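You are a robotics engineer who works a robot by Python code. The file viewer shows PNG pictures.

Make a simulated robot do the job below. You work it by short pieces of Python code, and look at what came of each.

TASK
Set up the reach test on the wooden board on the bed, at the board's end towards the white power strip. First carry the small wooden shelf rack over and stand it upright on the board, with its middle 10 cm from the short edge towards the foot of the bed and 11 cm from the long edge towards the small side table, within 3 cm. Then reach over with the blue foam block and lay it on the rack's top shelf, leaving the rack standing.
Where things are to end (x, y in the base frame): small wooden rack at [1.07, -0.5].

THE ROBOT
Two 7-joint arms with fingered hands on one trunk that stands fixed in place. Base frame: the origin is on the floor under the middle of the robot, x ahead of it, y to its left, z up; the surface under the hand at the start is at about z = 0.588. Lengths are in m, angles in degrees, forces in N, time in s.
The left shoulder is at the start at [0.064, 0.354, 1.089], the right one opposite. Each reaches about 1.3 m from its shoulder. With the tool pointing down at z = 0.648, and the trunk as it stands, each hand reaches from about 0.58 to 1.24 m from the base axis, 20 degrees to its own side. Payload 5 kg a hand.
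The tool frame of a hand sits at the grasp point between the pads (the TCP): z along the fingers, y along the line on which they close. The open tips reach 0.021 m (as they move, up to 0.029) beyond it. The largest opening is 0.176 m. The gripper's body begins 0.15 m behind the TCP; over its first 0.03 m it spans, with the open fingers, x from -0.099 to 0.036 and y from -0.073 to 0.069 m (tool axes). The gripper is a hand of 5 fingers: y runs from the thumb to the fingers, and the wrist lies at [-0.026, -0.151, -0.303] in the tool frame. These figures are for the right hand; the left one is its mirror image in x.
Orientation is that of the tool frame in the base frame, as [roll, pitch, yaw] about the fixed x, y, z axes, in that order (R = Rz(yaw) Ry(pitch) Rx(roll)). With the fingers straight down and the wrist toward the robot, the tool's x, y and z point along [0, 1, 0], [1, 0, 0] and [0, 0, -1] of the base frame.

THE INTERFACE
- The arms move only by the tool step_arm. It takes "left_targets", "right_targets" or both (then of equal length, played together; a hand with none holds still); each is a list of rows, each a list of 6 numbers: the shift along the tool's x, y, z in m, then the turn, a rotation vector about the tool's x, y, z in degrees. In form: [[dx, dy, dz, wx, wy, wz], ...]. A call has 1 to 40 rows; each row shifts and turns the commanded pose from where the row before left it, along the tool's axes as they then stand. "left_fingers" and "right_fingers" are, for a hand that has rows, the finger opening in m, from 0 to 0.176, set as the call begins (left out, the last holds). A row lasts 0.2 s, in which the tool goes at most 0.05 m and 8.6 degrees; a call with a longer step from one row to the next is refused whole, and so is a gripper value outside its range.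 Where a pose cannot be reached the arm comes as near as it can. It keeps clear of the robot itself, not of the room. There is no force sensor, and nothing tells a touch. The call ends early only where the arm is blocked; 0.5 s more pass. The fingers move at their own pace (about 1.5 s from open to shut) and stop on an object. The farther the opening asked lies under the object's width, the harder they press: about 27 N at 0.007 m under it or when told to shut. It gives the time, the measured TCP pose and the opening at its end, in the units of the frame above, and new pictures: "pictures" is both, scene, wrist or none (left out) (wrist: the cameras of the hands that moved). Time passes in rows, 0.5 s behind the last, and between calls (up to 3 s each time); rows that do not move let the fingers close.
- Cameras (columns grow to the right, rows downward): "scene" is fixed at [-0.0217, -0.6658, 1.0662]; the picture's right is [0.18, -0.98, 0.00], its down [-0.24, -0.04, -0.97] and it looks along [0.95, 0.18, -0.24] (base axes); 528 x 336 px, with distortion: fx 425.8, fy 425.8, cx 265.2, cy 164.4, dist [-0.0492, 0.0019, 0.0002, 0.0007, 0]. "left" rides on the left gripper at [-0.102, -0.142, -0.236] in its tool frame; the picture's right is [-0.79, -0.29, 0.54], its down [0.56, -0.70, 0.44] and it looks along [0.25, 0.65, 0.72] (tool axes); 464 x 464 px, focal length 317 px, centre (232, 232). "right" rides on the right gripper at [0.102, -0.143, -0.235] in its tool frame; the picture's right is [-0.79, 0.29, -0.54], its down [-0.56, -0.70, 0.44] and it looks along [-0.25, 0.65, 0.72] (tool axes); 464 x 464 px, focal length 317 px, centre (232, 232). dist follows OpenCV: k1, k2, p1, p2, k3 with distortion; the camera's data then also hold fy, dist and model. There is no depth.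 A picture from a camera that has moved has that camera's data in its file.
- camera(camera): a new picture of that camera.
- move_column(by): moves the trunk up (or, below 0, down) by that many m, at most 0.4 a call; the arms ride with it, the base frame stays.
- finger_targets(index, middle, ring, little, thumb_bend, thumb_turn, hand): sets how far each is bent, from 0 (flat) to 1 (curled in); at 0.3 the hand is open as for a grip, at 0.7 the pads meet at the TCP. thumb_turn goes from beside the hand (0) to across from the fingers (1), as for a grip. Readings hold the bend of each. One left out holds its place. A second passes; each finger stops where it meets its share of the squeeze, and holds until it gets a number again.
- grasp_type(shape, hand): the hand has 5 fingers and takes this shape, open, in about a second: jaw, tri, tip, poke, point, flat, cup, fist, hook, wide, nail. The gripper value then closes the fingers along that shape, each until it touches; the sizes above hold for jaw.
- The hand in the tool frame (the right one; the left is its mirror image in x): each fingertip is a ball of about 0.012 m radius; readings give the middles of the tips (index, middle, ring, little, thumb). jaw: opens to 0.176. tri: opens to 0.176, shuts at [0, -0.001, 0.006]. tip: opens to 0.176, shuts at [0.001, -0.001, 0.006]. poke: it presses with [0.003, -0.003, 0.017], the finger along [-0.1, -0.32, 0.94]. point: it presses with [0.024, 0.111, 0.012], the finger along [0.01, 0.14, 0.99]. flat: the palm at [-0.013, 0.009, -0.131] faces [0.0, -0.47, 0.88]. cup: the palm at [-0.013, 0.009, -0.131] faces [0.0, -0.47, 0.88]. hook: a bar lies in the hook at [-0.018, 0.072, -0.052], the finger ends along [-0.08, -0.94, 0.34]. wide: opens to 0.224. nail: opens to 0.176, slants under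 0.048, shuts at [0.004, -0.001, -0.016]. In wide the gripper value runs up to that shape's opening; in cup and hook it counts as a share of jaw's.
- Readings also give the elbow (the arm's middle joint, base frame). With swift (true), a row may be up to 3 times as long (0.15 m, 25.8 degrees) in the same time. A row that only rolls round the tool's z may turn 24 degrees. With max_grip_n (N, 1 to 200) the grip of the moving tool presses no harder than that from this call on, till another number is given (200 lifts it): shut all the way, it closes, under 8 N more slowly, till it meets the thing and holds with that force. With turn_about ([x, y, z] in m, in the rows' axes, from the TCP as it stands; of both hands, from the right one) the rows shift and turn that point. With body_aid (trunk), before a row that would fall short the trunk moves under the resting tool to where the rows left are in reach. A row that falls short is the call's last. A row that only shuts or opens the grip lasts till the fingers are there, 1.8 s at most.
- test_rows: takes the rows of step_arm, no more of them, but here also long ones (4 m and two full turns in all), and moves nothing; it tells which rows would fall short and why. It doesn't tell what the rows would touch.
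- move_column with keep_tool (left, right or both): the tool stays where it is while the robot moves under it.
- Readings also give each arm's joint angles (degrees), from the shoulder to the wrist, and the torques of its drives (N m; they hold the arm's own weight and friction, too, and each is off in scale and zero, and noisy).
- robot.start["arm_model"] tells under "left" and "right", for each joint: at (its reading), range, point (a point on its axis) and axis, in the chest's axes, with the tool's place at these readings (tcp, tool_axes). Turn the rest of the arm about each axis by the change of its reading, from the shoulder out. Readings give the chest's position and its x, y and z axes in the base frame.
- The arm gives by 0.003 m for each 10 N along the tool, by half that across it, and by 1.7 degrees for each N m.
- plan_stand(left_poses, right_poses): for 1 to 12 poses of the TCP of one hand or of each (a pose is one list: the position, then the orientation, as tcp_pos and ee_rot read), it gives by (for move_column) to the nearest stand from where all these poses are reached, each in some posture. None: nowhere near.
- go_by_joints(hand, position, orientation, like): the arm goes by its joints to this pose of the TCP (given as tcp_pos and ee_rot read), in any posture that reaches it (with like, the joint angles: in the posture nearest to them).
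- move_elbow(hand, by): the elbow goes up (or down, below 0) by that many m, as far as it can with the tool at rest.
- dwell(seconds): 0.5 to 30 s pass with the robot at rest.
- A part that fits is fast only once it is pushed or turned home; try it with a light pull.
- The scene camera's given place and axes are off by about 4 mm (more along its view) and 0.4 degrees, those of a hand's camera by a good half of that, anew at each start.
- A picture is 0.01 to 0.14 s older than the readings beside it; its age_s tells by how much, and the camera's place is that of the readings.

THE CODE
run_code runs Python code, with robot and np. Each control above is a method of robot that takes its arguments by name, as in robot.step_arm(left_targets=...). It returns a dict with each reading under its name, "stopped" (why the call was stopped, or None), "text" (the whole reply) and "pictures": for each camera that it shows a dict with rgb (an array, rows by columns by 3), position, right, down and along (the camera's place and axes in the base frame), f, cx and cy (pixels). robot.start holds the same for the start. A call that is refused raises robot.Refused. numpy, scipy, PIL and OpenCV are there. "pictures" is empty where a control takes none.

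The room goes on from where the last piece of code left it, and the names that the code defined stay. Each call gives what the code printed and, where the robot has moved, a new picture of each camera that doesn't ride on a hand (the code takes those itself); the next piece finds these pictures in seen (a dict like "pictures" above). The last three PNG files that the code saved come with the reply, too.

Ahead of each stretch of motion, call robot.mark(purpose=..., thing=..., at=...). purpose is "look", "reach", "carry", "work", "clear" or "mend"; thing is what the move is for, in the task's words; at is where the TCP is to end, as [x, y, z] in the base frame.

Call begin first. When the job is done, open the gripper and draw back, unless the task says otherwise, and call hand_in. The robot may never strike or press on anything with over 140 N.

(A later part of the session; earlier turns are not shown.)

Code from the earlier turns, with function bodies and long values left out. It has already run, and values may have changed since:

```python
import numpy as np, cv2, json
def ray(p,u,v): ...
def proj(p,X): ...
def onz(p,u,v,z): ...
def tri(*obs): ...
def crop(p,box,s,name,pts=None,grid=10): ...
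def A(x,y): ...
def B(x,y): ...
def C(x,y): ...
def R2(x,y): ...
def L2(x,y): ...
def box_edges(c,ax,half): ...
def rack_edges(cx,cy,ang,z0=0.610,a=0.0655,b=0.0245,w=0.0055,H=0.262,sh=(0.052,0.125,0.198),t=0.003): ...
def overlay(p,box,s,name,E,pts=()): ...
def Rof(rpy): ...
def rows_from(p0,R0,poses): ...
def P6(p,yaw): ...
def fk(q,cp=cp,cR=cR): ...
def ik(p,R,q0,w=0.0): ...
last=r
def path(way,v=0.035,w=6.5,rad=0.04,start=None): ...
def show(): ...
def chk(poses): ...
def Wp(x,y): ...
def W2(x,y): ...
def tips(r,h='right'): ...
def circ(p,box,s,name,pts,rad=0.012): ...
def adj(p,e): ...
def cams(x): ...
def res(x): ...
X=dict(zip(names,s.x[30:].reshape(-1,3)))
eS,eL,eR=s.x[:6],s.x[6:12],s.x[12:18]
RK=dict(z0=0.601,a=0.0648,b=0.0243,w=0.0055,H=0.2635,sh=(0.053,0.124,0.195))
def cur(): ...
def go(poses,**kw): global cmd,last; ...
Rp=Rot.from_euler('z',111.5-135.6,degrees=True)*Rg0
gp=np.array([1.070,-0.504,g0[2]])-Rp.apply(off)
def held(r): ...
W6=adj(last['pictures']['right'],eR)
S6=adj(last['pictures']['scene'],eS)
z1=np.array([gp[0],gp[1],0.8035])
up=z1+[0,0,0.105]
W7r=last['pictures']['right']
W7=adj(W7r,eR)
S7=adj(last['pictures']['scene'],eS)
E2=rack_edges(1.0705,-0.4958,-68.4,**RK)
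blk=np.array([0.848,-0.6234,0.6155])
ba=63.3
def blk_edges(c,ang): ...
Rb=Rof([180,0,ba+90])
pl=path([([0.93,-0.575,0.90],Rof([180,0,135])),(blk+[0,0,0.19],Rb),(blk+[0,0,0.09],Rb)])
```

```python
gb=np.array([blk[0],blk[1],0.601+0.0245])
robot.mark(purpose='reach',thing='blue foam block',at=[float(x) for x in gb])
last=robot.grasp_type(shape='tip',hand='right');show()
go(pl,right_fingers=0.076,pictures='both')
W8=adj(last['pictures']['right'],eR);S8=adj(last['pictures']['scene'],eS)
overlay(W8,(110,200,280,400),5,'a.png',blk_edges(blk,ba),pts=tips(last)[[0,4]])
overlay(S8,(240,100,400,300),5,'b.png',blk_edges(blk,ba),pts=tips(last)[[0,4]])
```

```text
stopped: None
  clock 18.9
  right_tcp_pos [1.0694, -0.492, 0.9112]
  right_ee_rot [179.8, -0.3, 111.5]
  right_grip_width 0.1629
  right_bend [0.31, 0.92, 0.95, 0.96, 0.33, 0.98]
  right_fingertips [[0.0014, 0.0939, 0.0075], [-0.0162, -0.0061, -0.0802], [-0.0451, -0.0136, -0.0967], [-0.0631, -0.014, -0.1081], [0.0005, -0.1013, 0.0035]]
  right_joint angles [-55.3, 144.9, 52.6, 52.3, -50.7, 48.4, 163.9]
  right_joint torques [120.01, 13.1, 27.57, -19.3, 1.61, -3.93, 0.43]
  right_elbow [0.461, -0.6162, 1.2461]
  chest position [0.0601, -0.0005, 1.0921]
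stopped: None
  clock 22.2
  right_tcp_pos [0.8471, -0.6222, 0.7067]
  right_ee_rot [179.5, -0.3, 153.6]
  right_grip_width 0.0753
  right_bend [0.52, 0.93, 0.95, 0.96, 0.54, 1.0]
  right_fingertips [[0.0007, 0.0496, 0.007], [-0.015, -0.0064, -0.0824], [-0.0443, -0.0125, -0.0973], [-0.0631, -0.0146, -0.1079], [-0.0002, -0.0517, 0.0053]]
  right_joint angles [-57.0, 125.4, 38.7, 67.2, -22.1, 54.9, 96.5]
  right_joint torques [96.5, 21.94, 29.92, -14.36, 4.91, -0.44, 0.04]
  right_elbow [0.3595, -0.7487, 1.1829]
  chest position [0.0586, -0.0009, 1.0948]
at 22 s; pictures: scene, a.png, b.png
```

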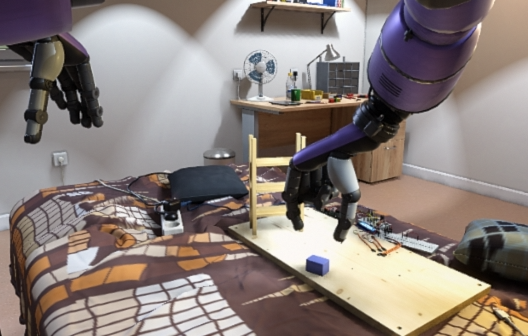

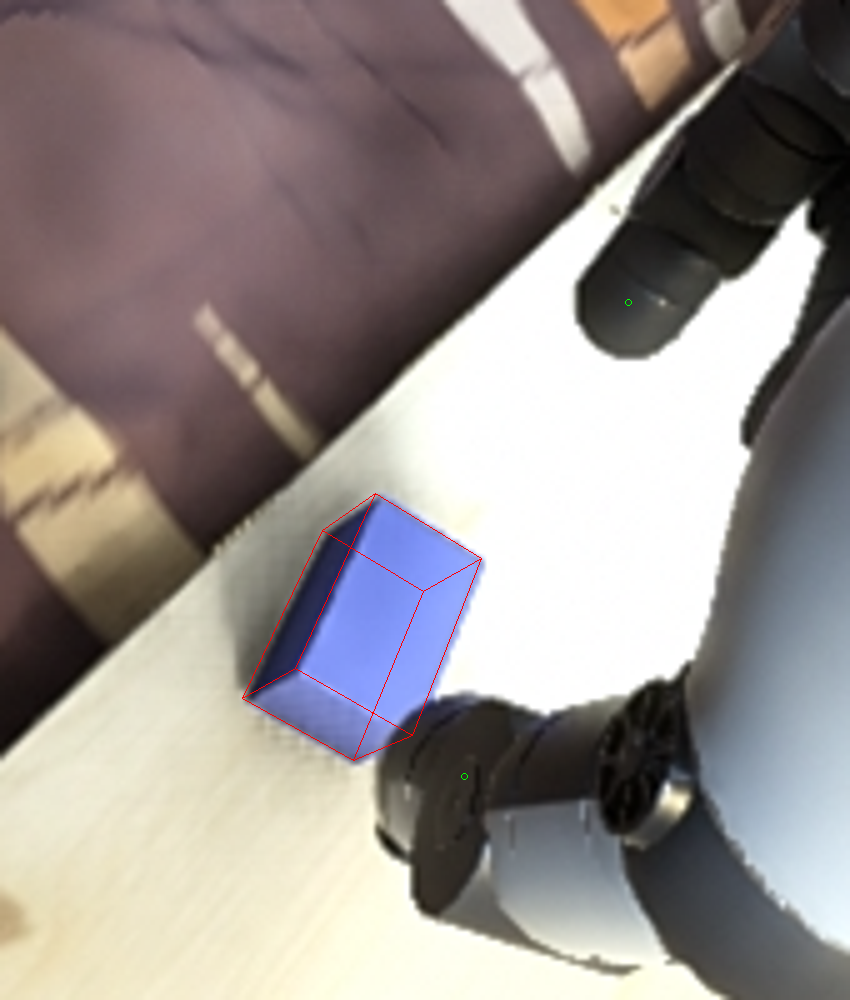

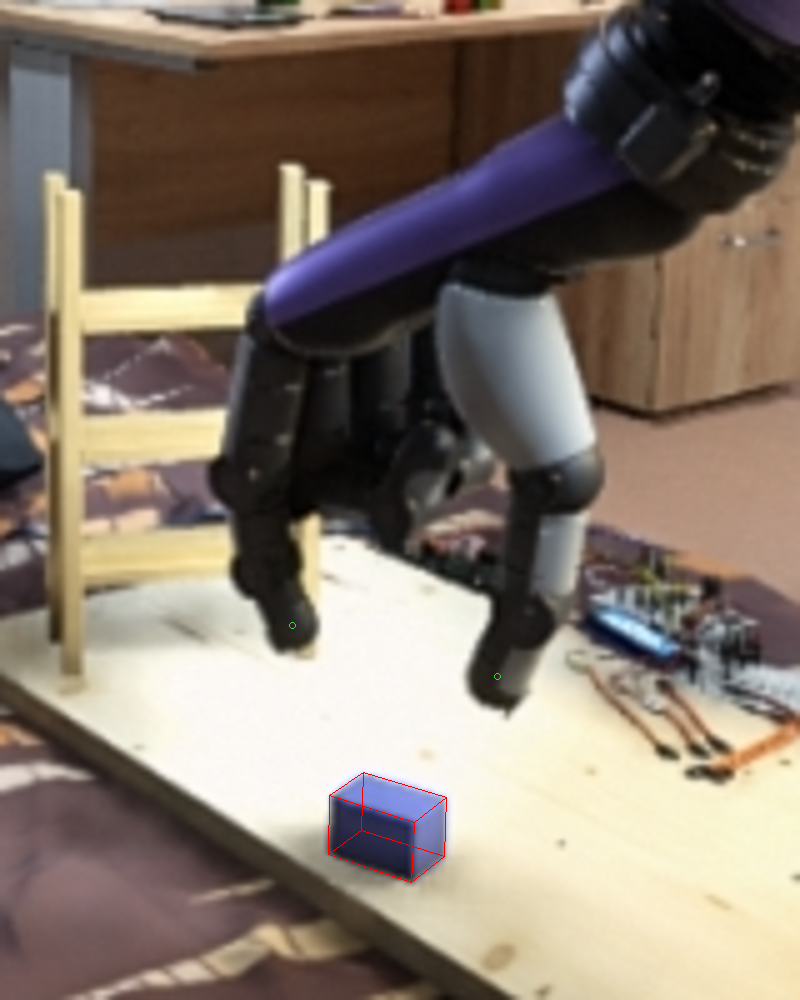

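```python
gb=np.array([blk[0]+0.0008,blk[1]-0.0003,0.6255])
robot.mark(purpose='reach',thing='blue foam block',at=[float(x) for x in gb])
go(path([(gb,Rb)],v=0.025))
go([(gb,Rb)]*6,right_fingers=0.0,max_grip_n=8,pictures='both')
W9=adj(last['pictures']['right'],eR);S9=adj(last['pictures']['scene'],eS)
overlay(W9,(130,210,280,390),5,'a.png',blk_edges(blk,ba),pts=tips(last)[[0,4]])
overlay(S9,(270,190,370,300),8,'b.png',blk_edges(blk,ba),pts=tips(last)[[0,4]])
```

```text
stopped: None
  clock 24.4
  right_tcp_pos [0.8479, -0.6236, 0.6263]
  right_ee_rot [179.6, -0.2, 153.5]
  right_grip_width 0.0753
  right_bend [0.52, 0.93, 0.95, 0.96, 0.54, 1.0]
  right_fingertips [[0.0007, 0.0496, 0.007], [-0.015, -0.0064, -0.0824], [-0.0443, -0.0125, -0.0973], [-0.0631, -0.0146, -0.1079], [-0.0002, -0.0517, 0.0053]]
  right_joint angles [-64.0, 127.9, 36.9, 64.1, -15.1, 50.9, 88.9]
  right_joint torques [98.92, 15.55, 27.8, -15.6, 4.79, 0.38, 0.07]
  right_elbow [0.3791, -0.7357, 1.1537]
  chest position [0.0588, 0.0003, 1.0948]
stopped: None
  clock 27.5
  right_tcp_pos [0.848, -0.6235, 0.6265]
  right_ee_rot [179.6, -0.2, 153.5]
  right_grip_width 0.0258
  right_bend [0.65, 0.96, 0.98, 0.99, 0.64, 1.0]
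  right_fingertips [[0.0022, 0.0225, 0.006], [-0.0144, -0.0065, -0.0919], [-0.0434, -0.0121, -0.1055], [-0.0624, -0.0119, -0.1145], [0.0014, -0.023, 0.0035]]
  right_joint angles [-63.9, 127.9, 36.9, 64.2, -15.1, 50.9, 89.0]
  right_joint torques [97.33, 14.34, 26.53, -15.46, 4.51, 0.29, 0.11]
  right_elbow [0.3791, -0.7357, 1.1537]
  chest position [0.0587, 0.0004, 1.0948]
at 28 s; pictures: scene, a.png, b.png
```

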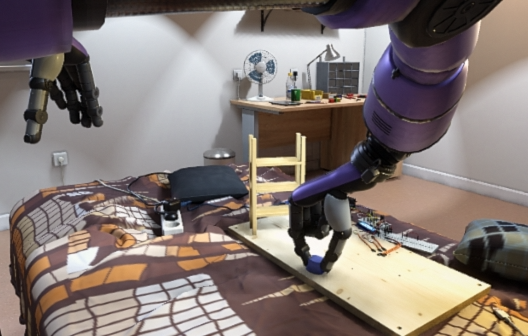

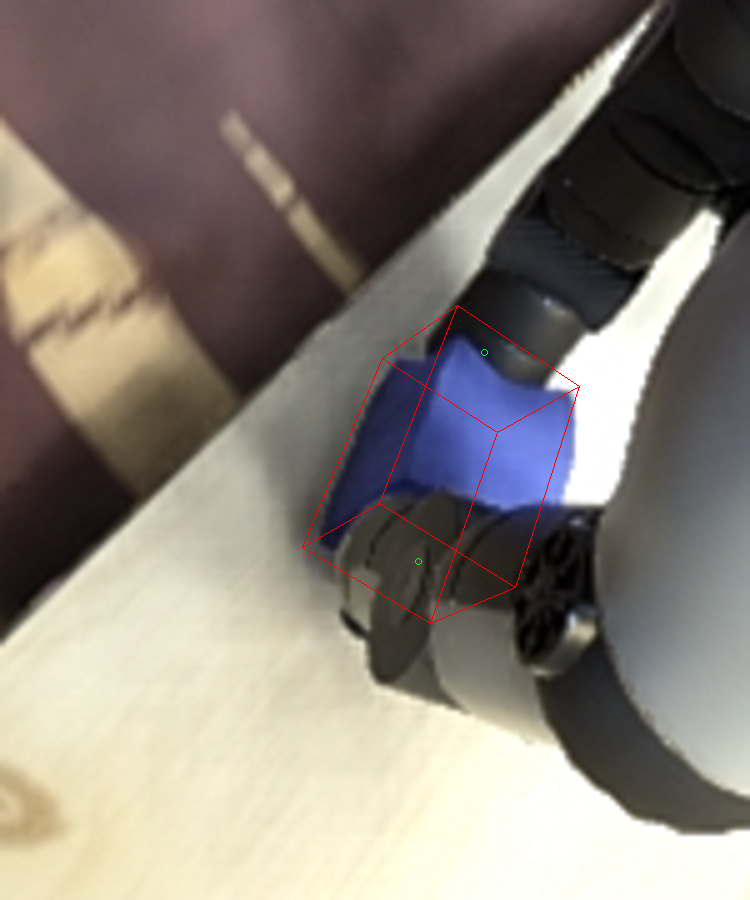

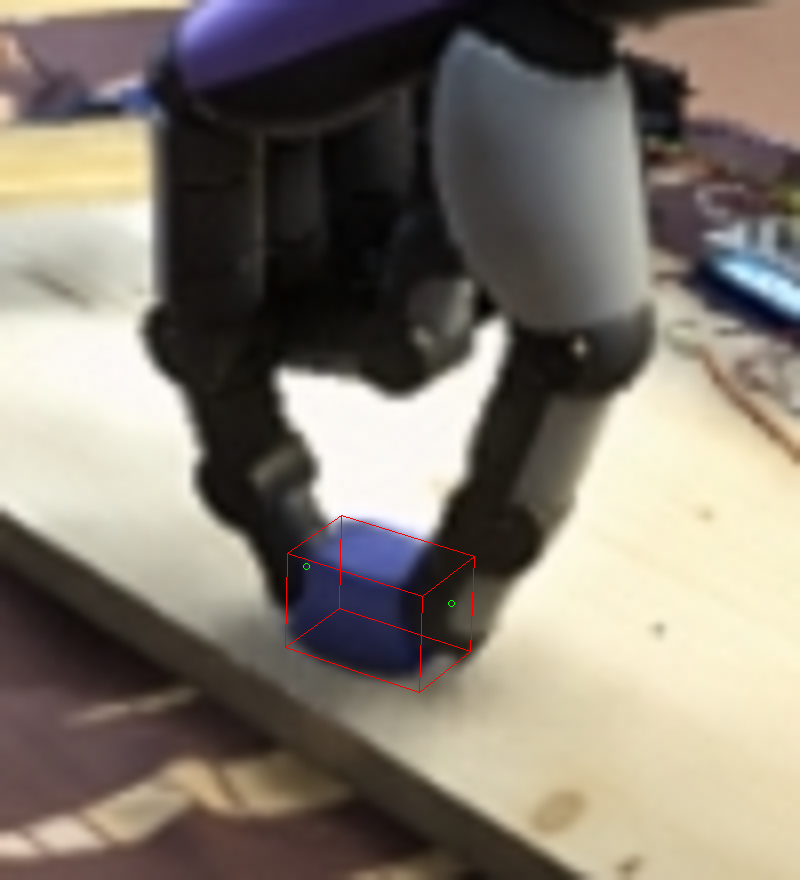

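```python
Rs=Rof([180,0,111.6])
gs=np.array([1.0705,-0.4958,0.7985+0.0255])
pl=path([(gb+[0,0,0.10],Rb),([0.91,-0.585,0.87],Rof([180,0,138])),(gs+[-0.02,-0.01,0.078],Rs),(gs+[0,0,0.025],Rs)],v=0.034,rad=0.03)
chk(pl)
for p_,R_ in pl: print(p_.round(3),R_.as_euler('xyz',degrees=True).round(0))
robot.mark(purpose='carry',thing='blue foam block',at=[float(x) for x in gs])
go(pl,right_fingers=0.032,pictures='both')
W10=adj(last['pictures']['right'],eR);S10=adj(last['pictures']['scene'],eS)
tg=blk_edges([gs[0],gs[1],0.7985+0.0145],21.6)
overlay(W10,(90,190,290,420),5,'a.png',E2+tg)
overlay(S10,(235,90,325,245),7,'b.png',tg)
```

```text
17 every row is in reach
[ 0.849 -0.624  0.636] [180.   0. 153.]
[ 0.849 -0.624  0.658] [180.   0. 153.]
[ 0.849 -0.624  0.69 ] [180.   0. 153.]
[ 0.851 -0.622  0.722] [180.   0. 153.]
[ 0.86  -0.617  0.751] [180.  -0. 151.]
[ 0.872 -0.609  0.78 ] [180.   0. 148.]
[ 0.884 -0.601  0.809] [180.   0. 144.]
[ 0.896 -0.594  0.838] [180.   0. 141.]
[ 0.911 -0.584  0.863] [180.   0. 138.]
[ 0.934 -0.571  0.876] [180.   0. 133.]
[ 0.962 -0.556  0.882] [180.   0. 128.]
[ 0.989 -0.54   0.888] [180.   0. 123.]
[ 1.017 -0.525  0.894] [-180.    0.  118.]
[ 1.042 -0.511  0.896] [180.   0. 113.]
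[ 1.059 -0.501  0.878] [-180.    0.  112.]
[ 1.067 -0.498  0.859] [180.   0. 112.]
[ 1.07  -0.496  0.849] [180.   0. 112.]
stopped: None
  clock 31.4
  right_tcp_pos [1.0704, -0.4963, 0.8505]
  right_ee_rot [-179.8, -0.2, 111.7]
  right_grip_width 0.0312
  right_bend [0.62, 0.94, 0.96, 0.97, 0.63, 1.0]
  right_fingertips [[0.0014, 0.0285, 0.0074], [-0.0156, -0.0067, -0.0843], [-0.0433, -0.0112, -0.0992], [-0.0643, -0.0137, -0.1104], [0.0, -0.0303, 0.0053]]
  right_joint angles [-57.8, 145.2, 49.3, 52.8, -47.5, 44.1, 161.6]
  right_joint torques [126.97, 15.03, 27.98, -20.45, 2.0, -4.35, 0.15]
  right_elbow [0.4667, -0.6175, 1.2256]
  chest position [0.0597, 0.0004, 1.0902]
at 31 s; pictures: scene, a.png, b.png
```

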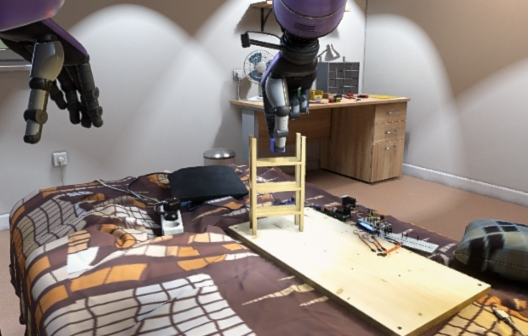

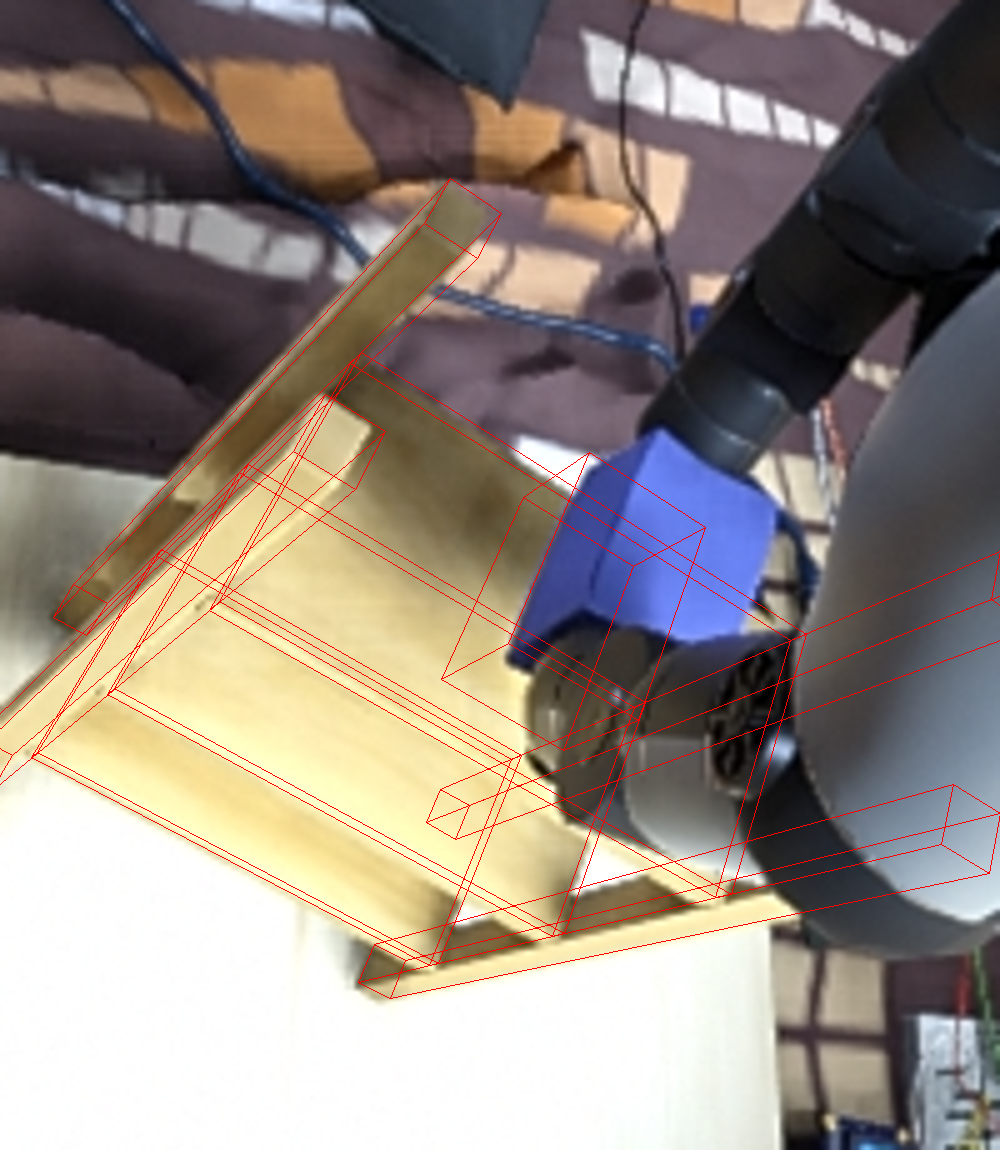

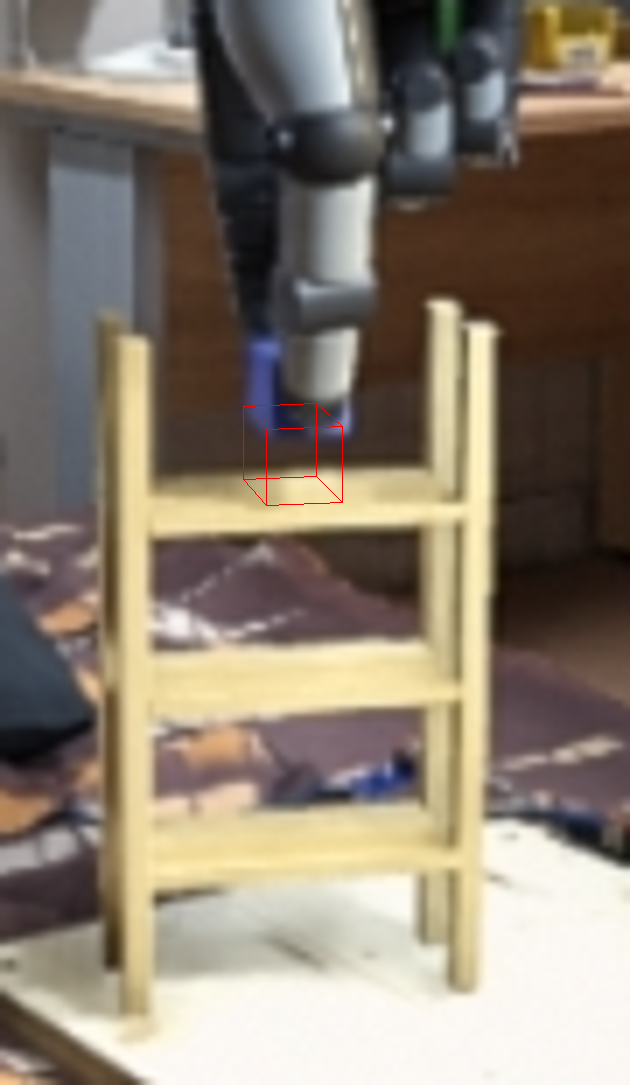

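```python
gs2=gs+[0.0005,0.0005,-0.0005]
robot.mark(purpose='carry',thing='blue foam block',at=[float(x) for x in gs2])
go([(gs2+[0,0,dz],Rs) for dz in (0.018,0.010,0.004,0.001,0.0)],pictures='both')
W11=adj(last['pictures']['right'],eR);S11=adj(last['pictures']['scene'],eS)
overlay(W11,(90,190,290,420),5,'a.png',tg)
overlay(S11,(240,110,320,190),12,'b.png',tg)
```

```text
stopped: None
  clock 32.8
  right_tcp_pos [1.0701, -0.4951, 0.8265]
  right_ee_rot [179.8, -0.4, 111.7]
  right_grip_width 0.0312
  right_bend [0.62, 0.94, 0.96, 0.97, 0.63, 1.0]
  right_fingertips [[0.0014, 0.0285, 0.0074], [-0.0156, -0.0067, -0.0843], [-0.0433, -0.0112, -0.0992], [-0.0643, -0.0137, -0.1104], [0.0, -0.0303, 0.0053]]
  right_joint angles [-58.9, 144.9, 48.7, 53.9, -47.1, 41.7, 161.4]
  right_joint torques [121.54, 11.06, 25.92, -19.32, 1.28, -3.9, 0.14]
  right_elbow [0.471, -0.6184, 1.2144]
  chest position [0.0599, 0.0005, 1.0901]
at 33 s; pictures: scene, a.png, b.png
```

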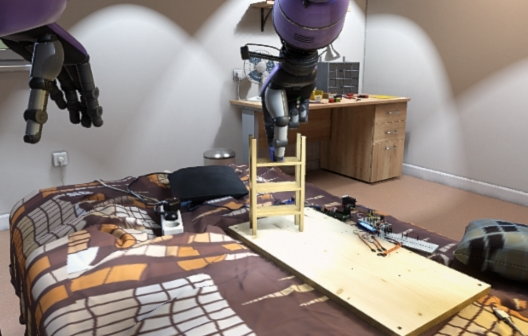

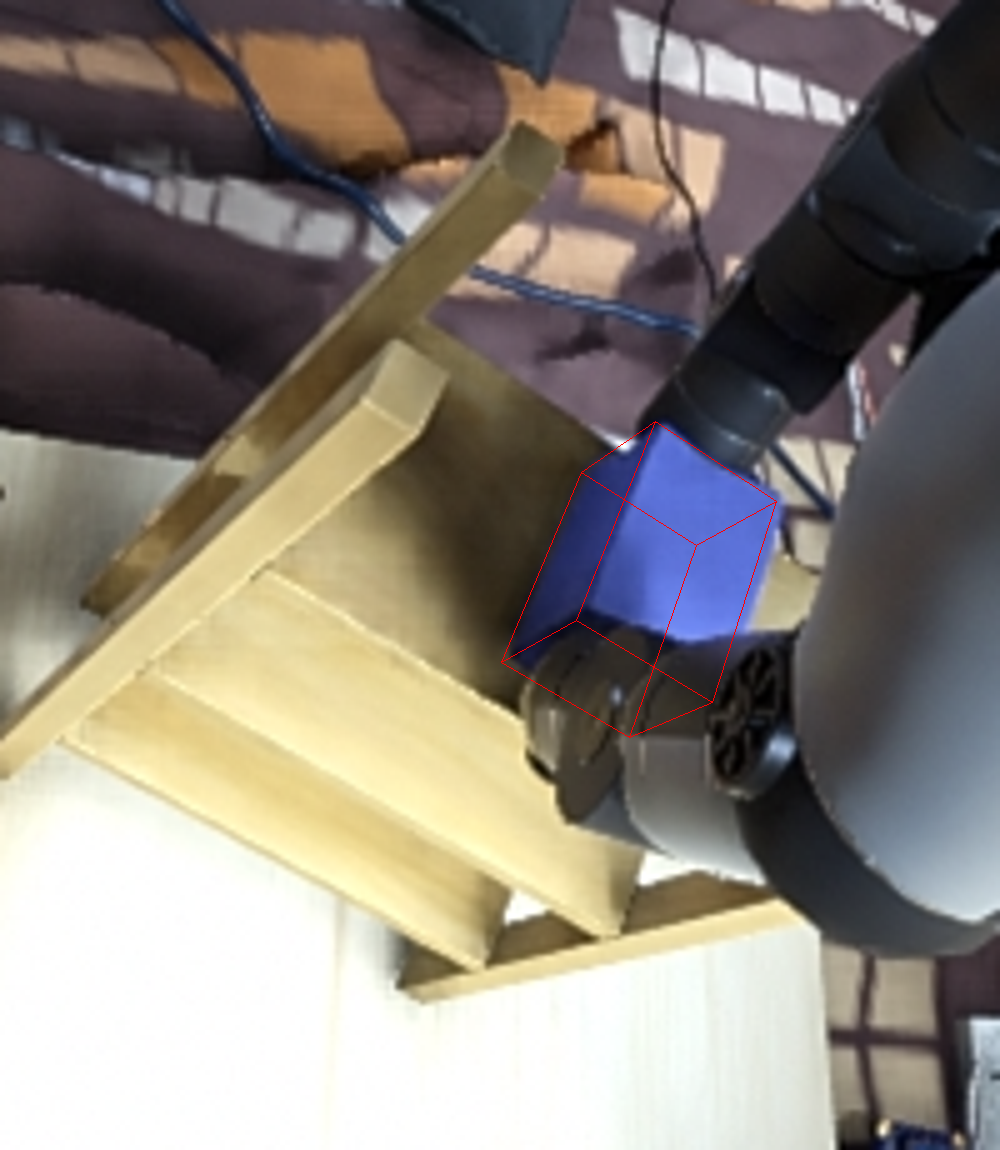

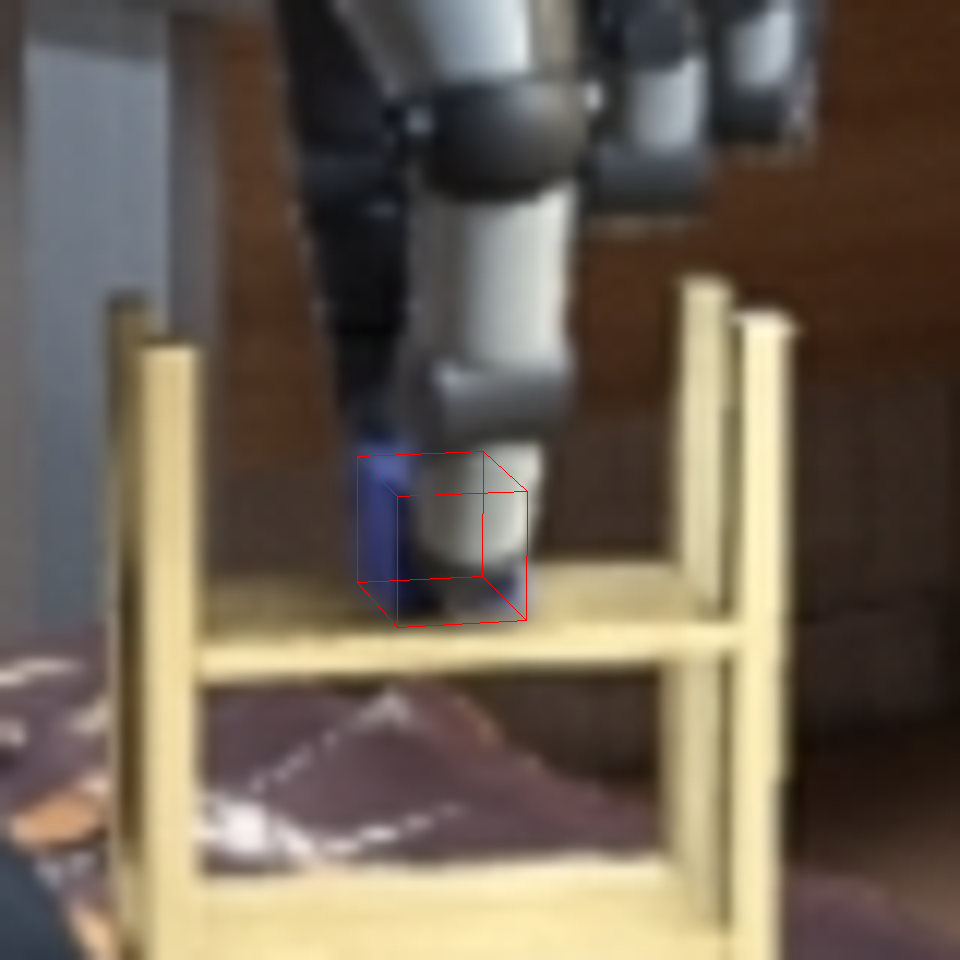

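```python
endp=np.array([0.86,-0.62,0.99])
pl=[(gs2,Rs)]*4+path([(gs2+[0,0,0.115],Rs),(endp,Rof([180,0,115]))],v=0.03,rad=0.03)
chk(pl)
robot.mark(purpose='clear',thing='blue foam block',at=[float(x) for x in endp])
go(pl,right_fingers=0.085,pictures='both')
robot_pic=robot.camera(camera='scene')['pictures']['scene']
W12=adj(last['pictures']['right'],eR);S12=adj(robot_pic,eS)
overlay(W12,(0,0,464,464),2,'a.png',E2+tg)
overlay(S12,(220,110,340,250),8,'b.png',[])
overlay(S12,(220,110,340,250),8,'c.png',E2+tg,pts=[X['hole farleft'],X['knot far']])
```

```text
19 every row is in reach
stopped: None
  clock 37.8
  right_tcp_pos [0.8595, -0.6212, 0.9921]
  right_ee_rot [179.3, -0.2, 114.8]
  right_grip_width 0.0832
  right_bend [0.5, 0.93, 0.95, 0.96, 0.51, 1.0]
  right_fingertips [[0.0003, 0.0535, 0.0067], [-0.0156, -0.0065, -0.0831], [-0.0427, -0.0127, -0.0974], [-0.0646, -0.0138, -0.1075], [-0.0002, -0.0564, 0.005]]
  right_joint angles [-33.0, 117.8, 48.3, 82.6, -62.0, 56.3, 166.2]
  right_joint torques [84.91, 43.72, 37.23, -13.22, 1.37, -4.2, 0.17]
  right_elbow [0.2578, -0.7823, 1.2591]
  chest position [0.0596, 0.0004, 1.0905]
at 38 s; pictures: scene, a.png, b.png, c.png
```

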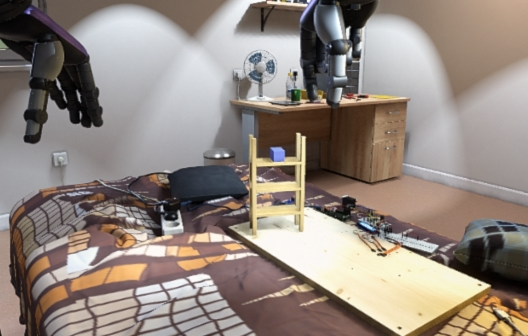

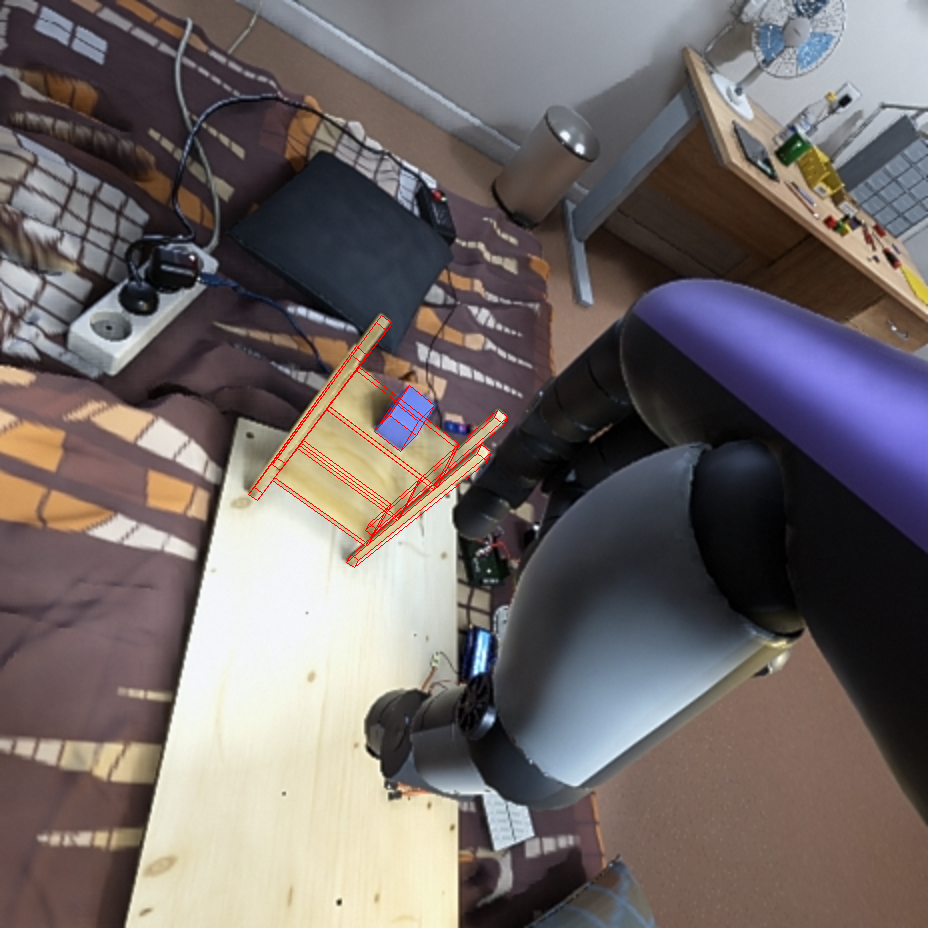

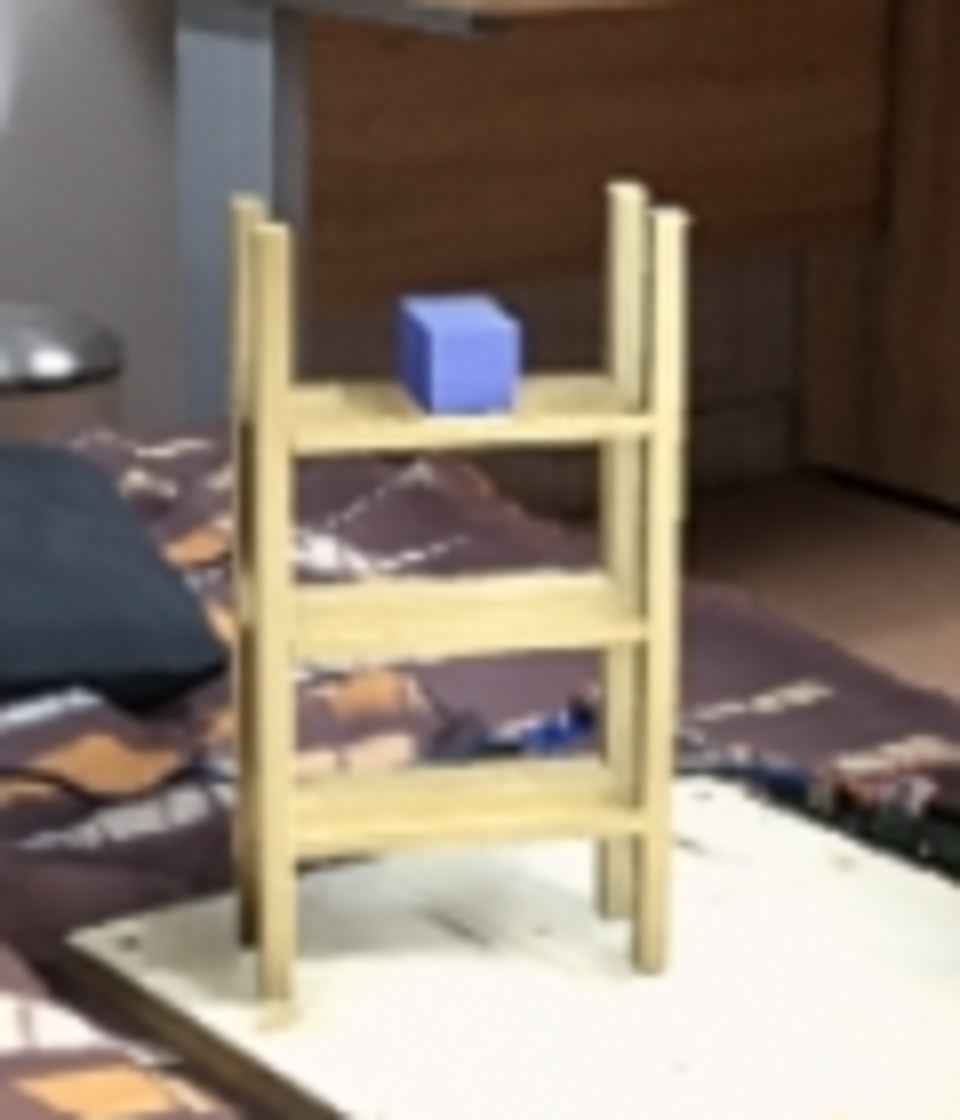

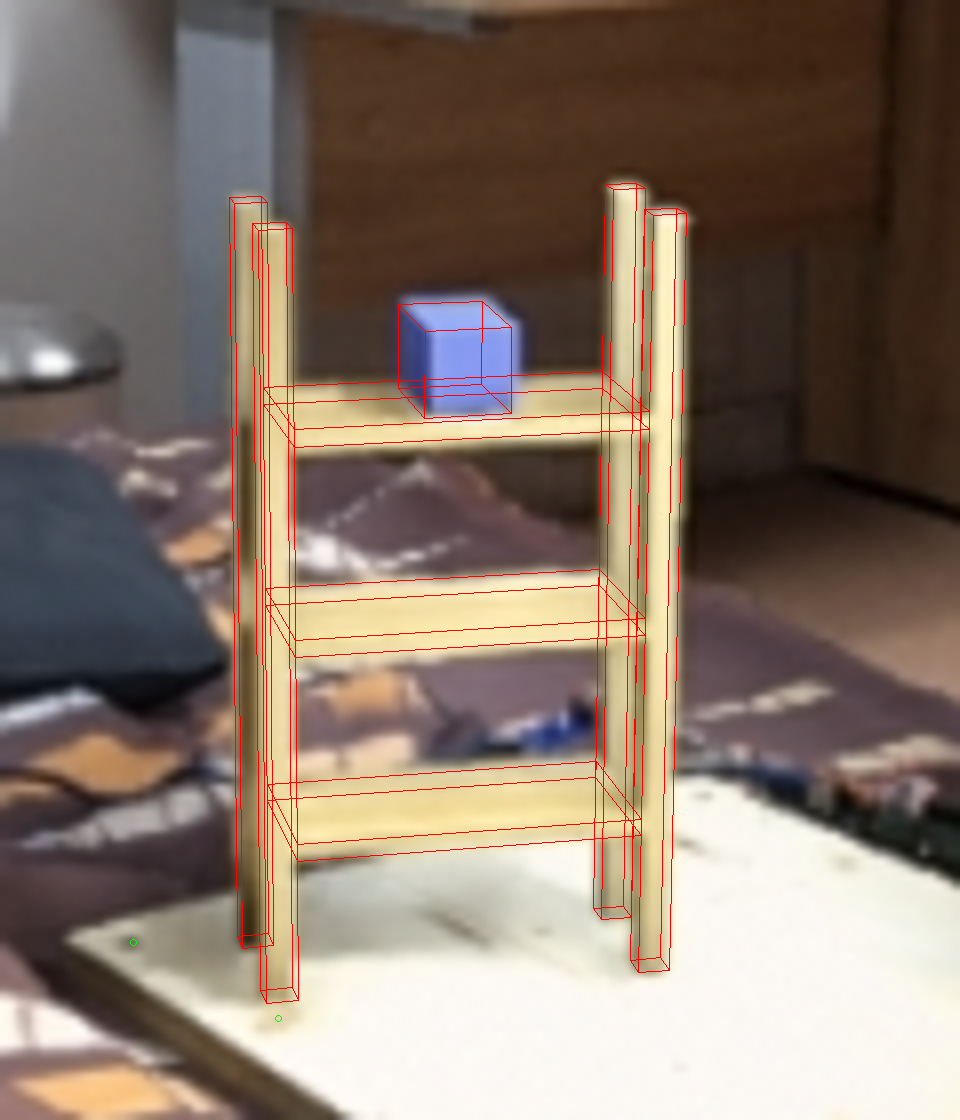

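Request:
hand_in()

```text
Handed in.
```

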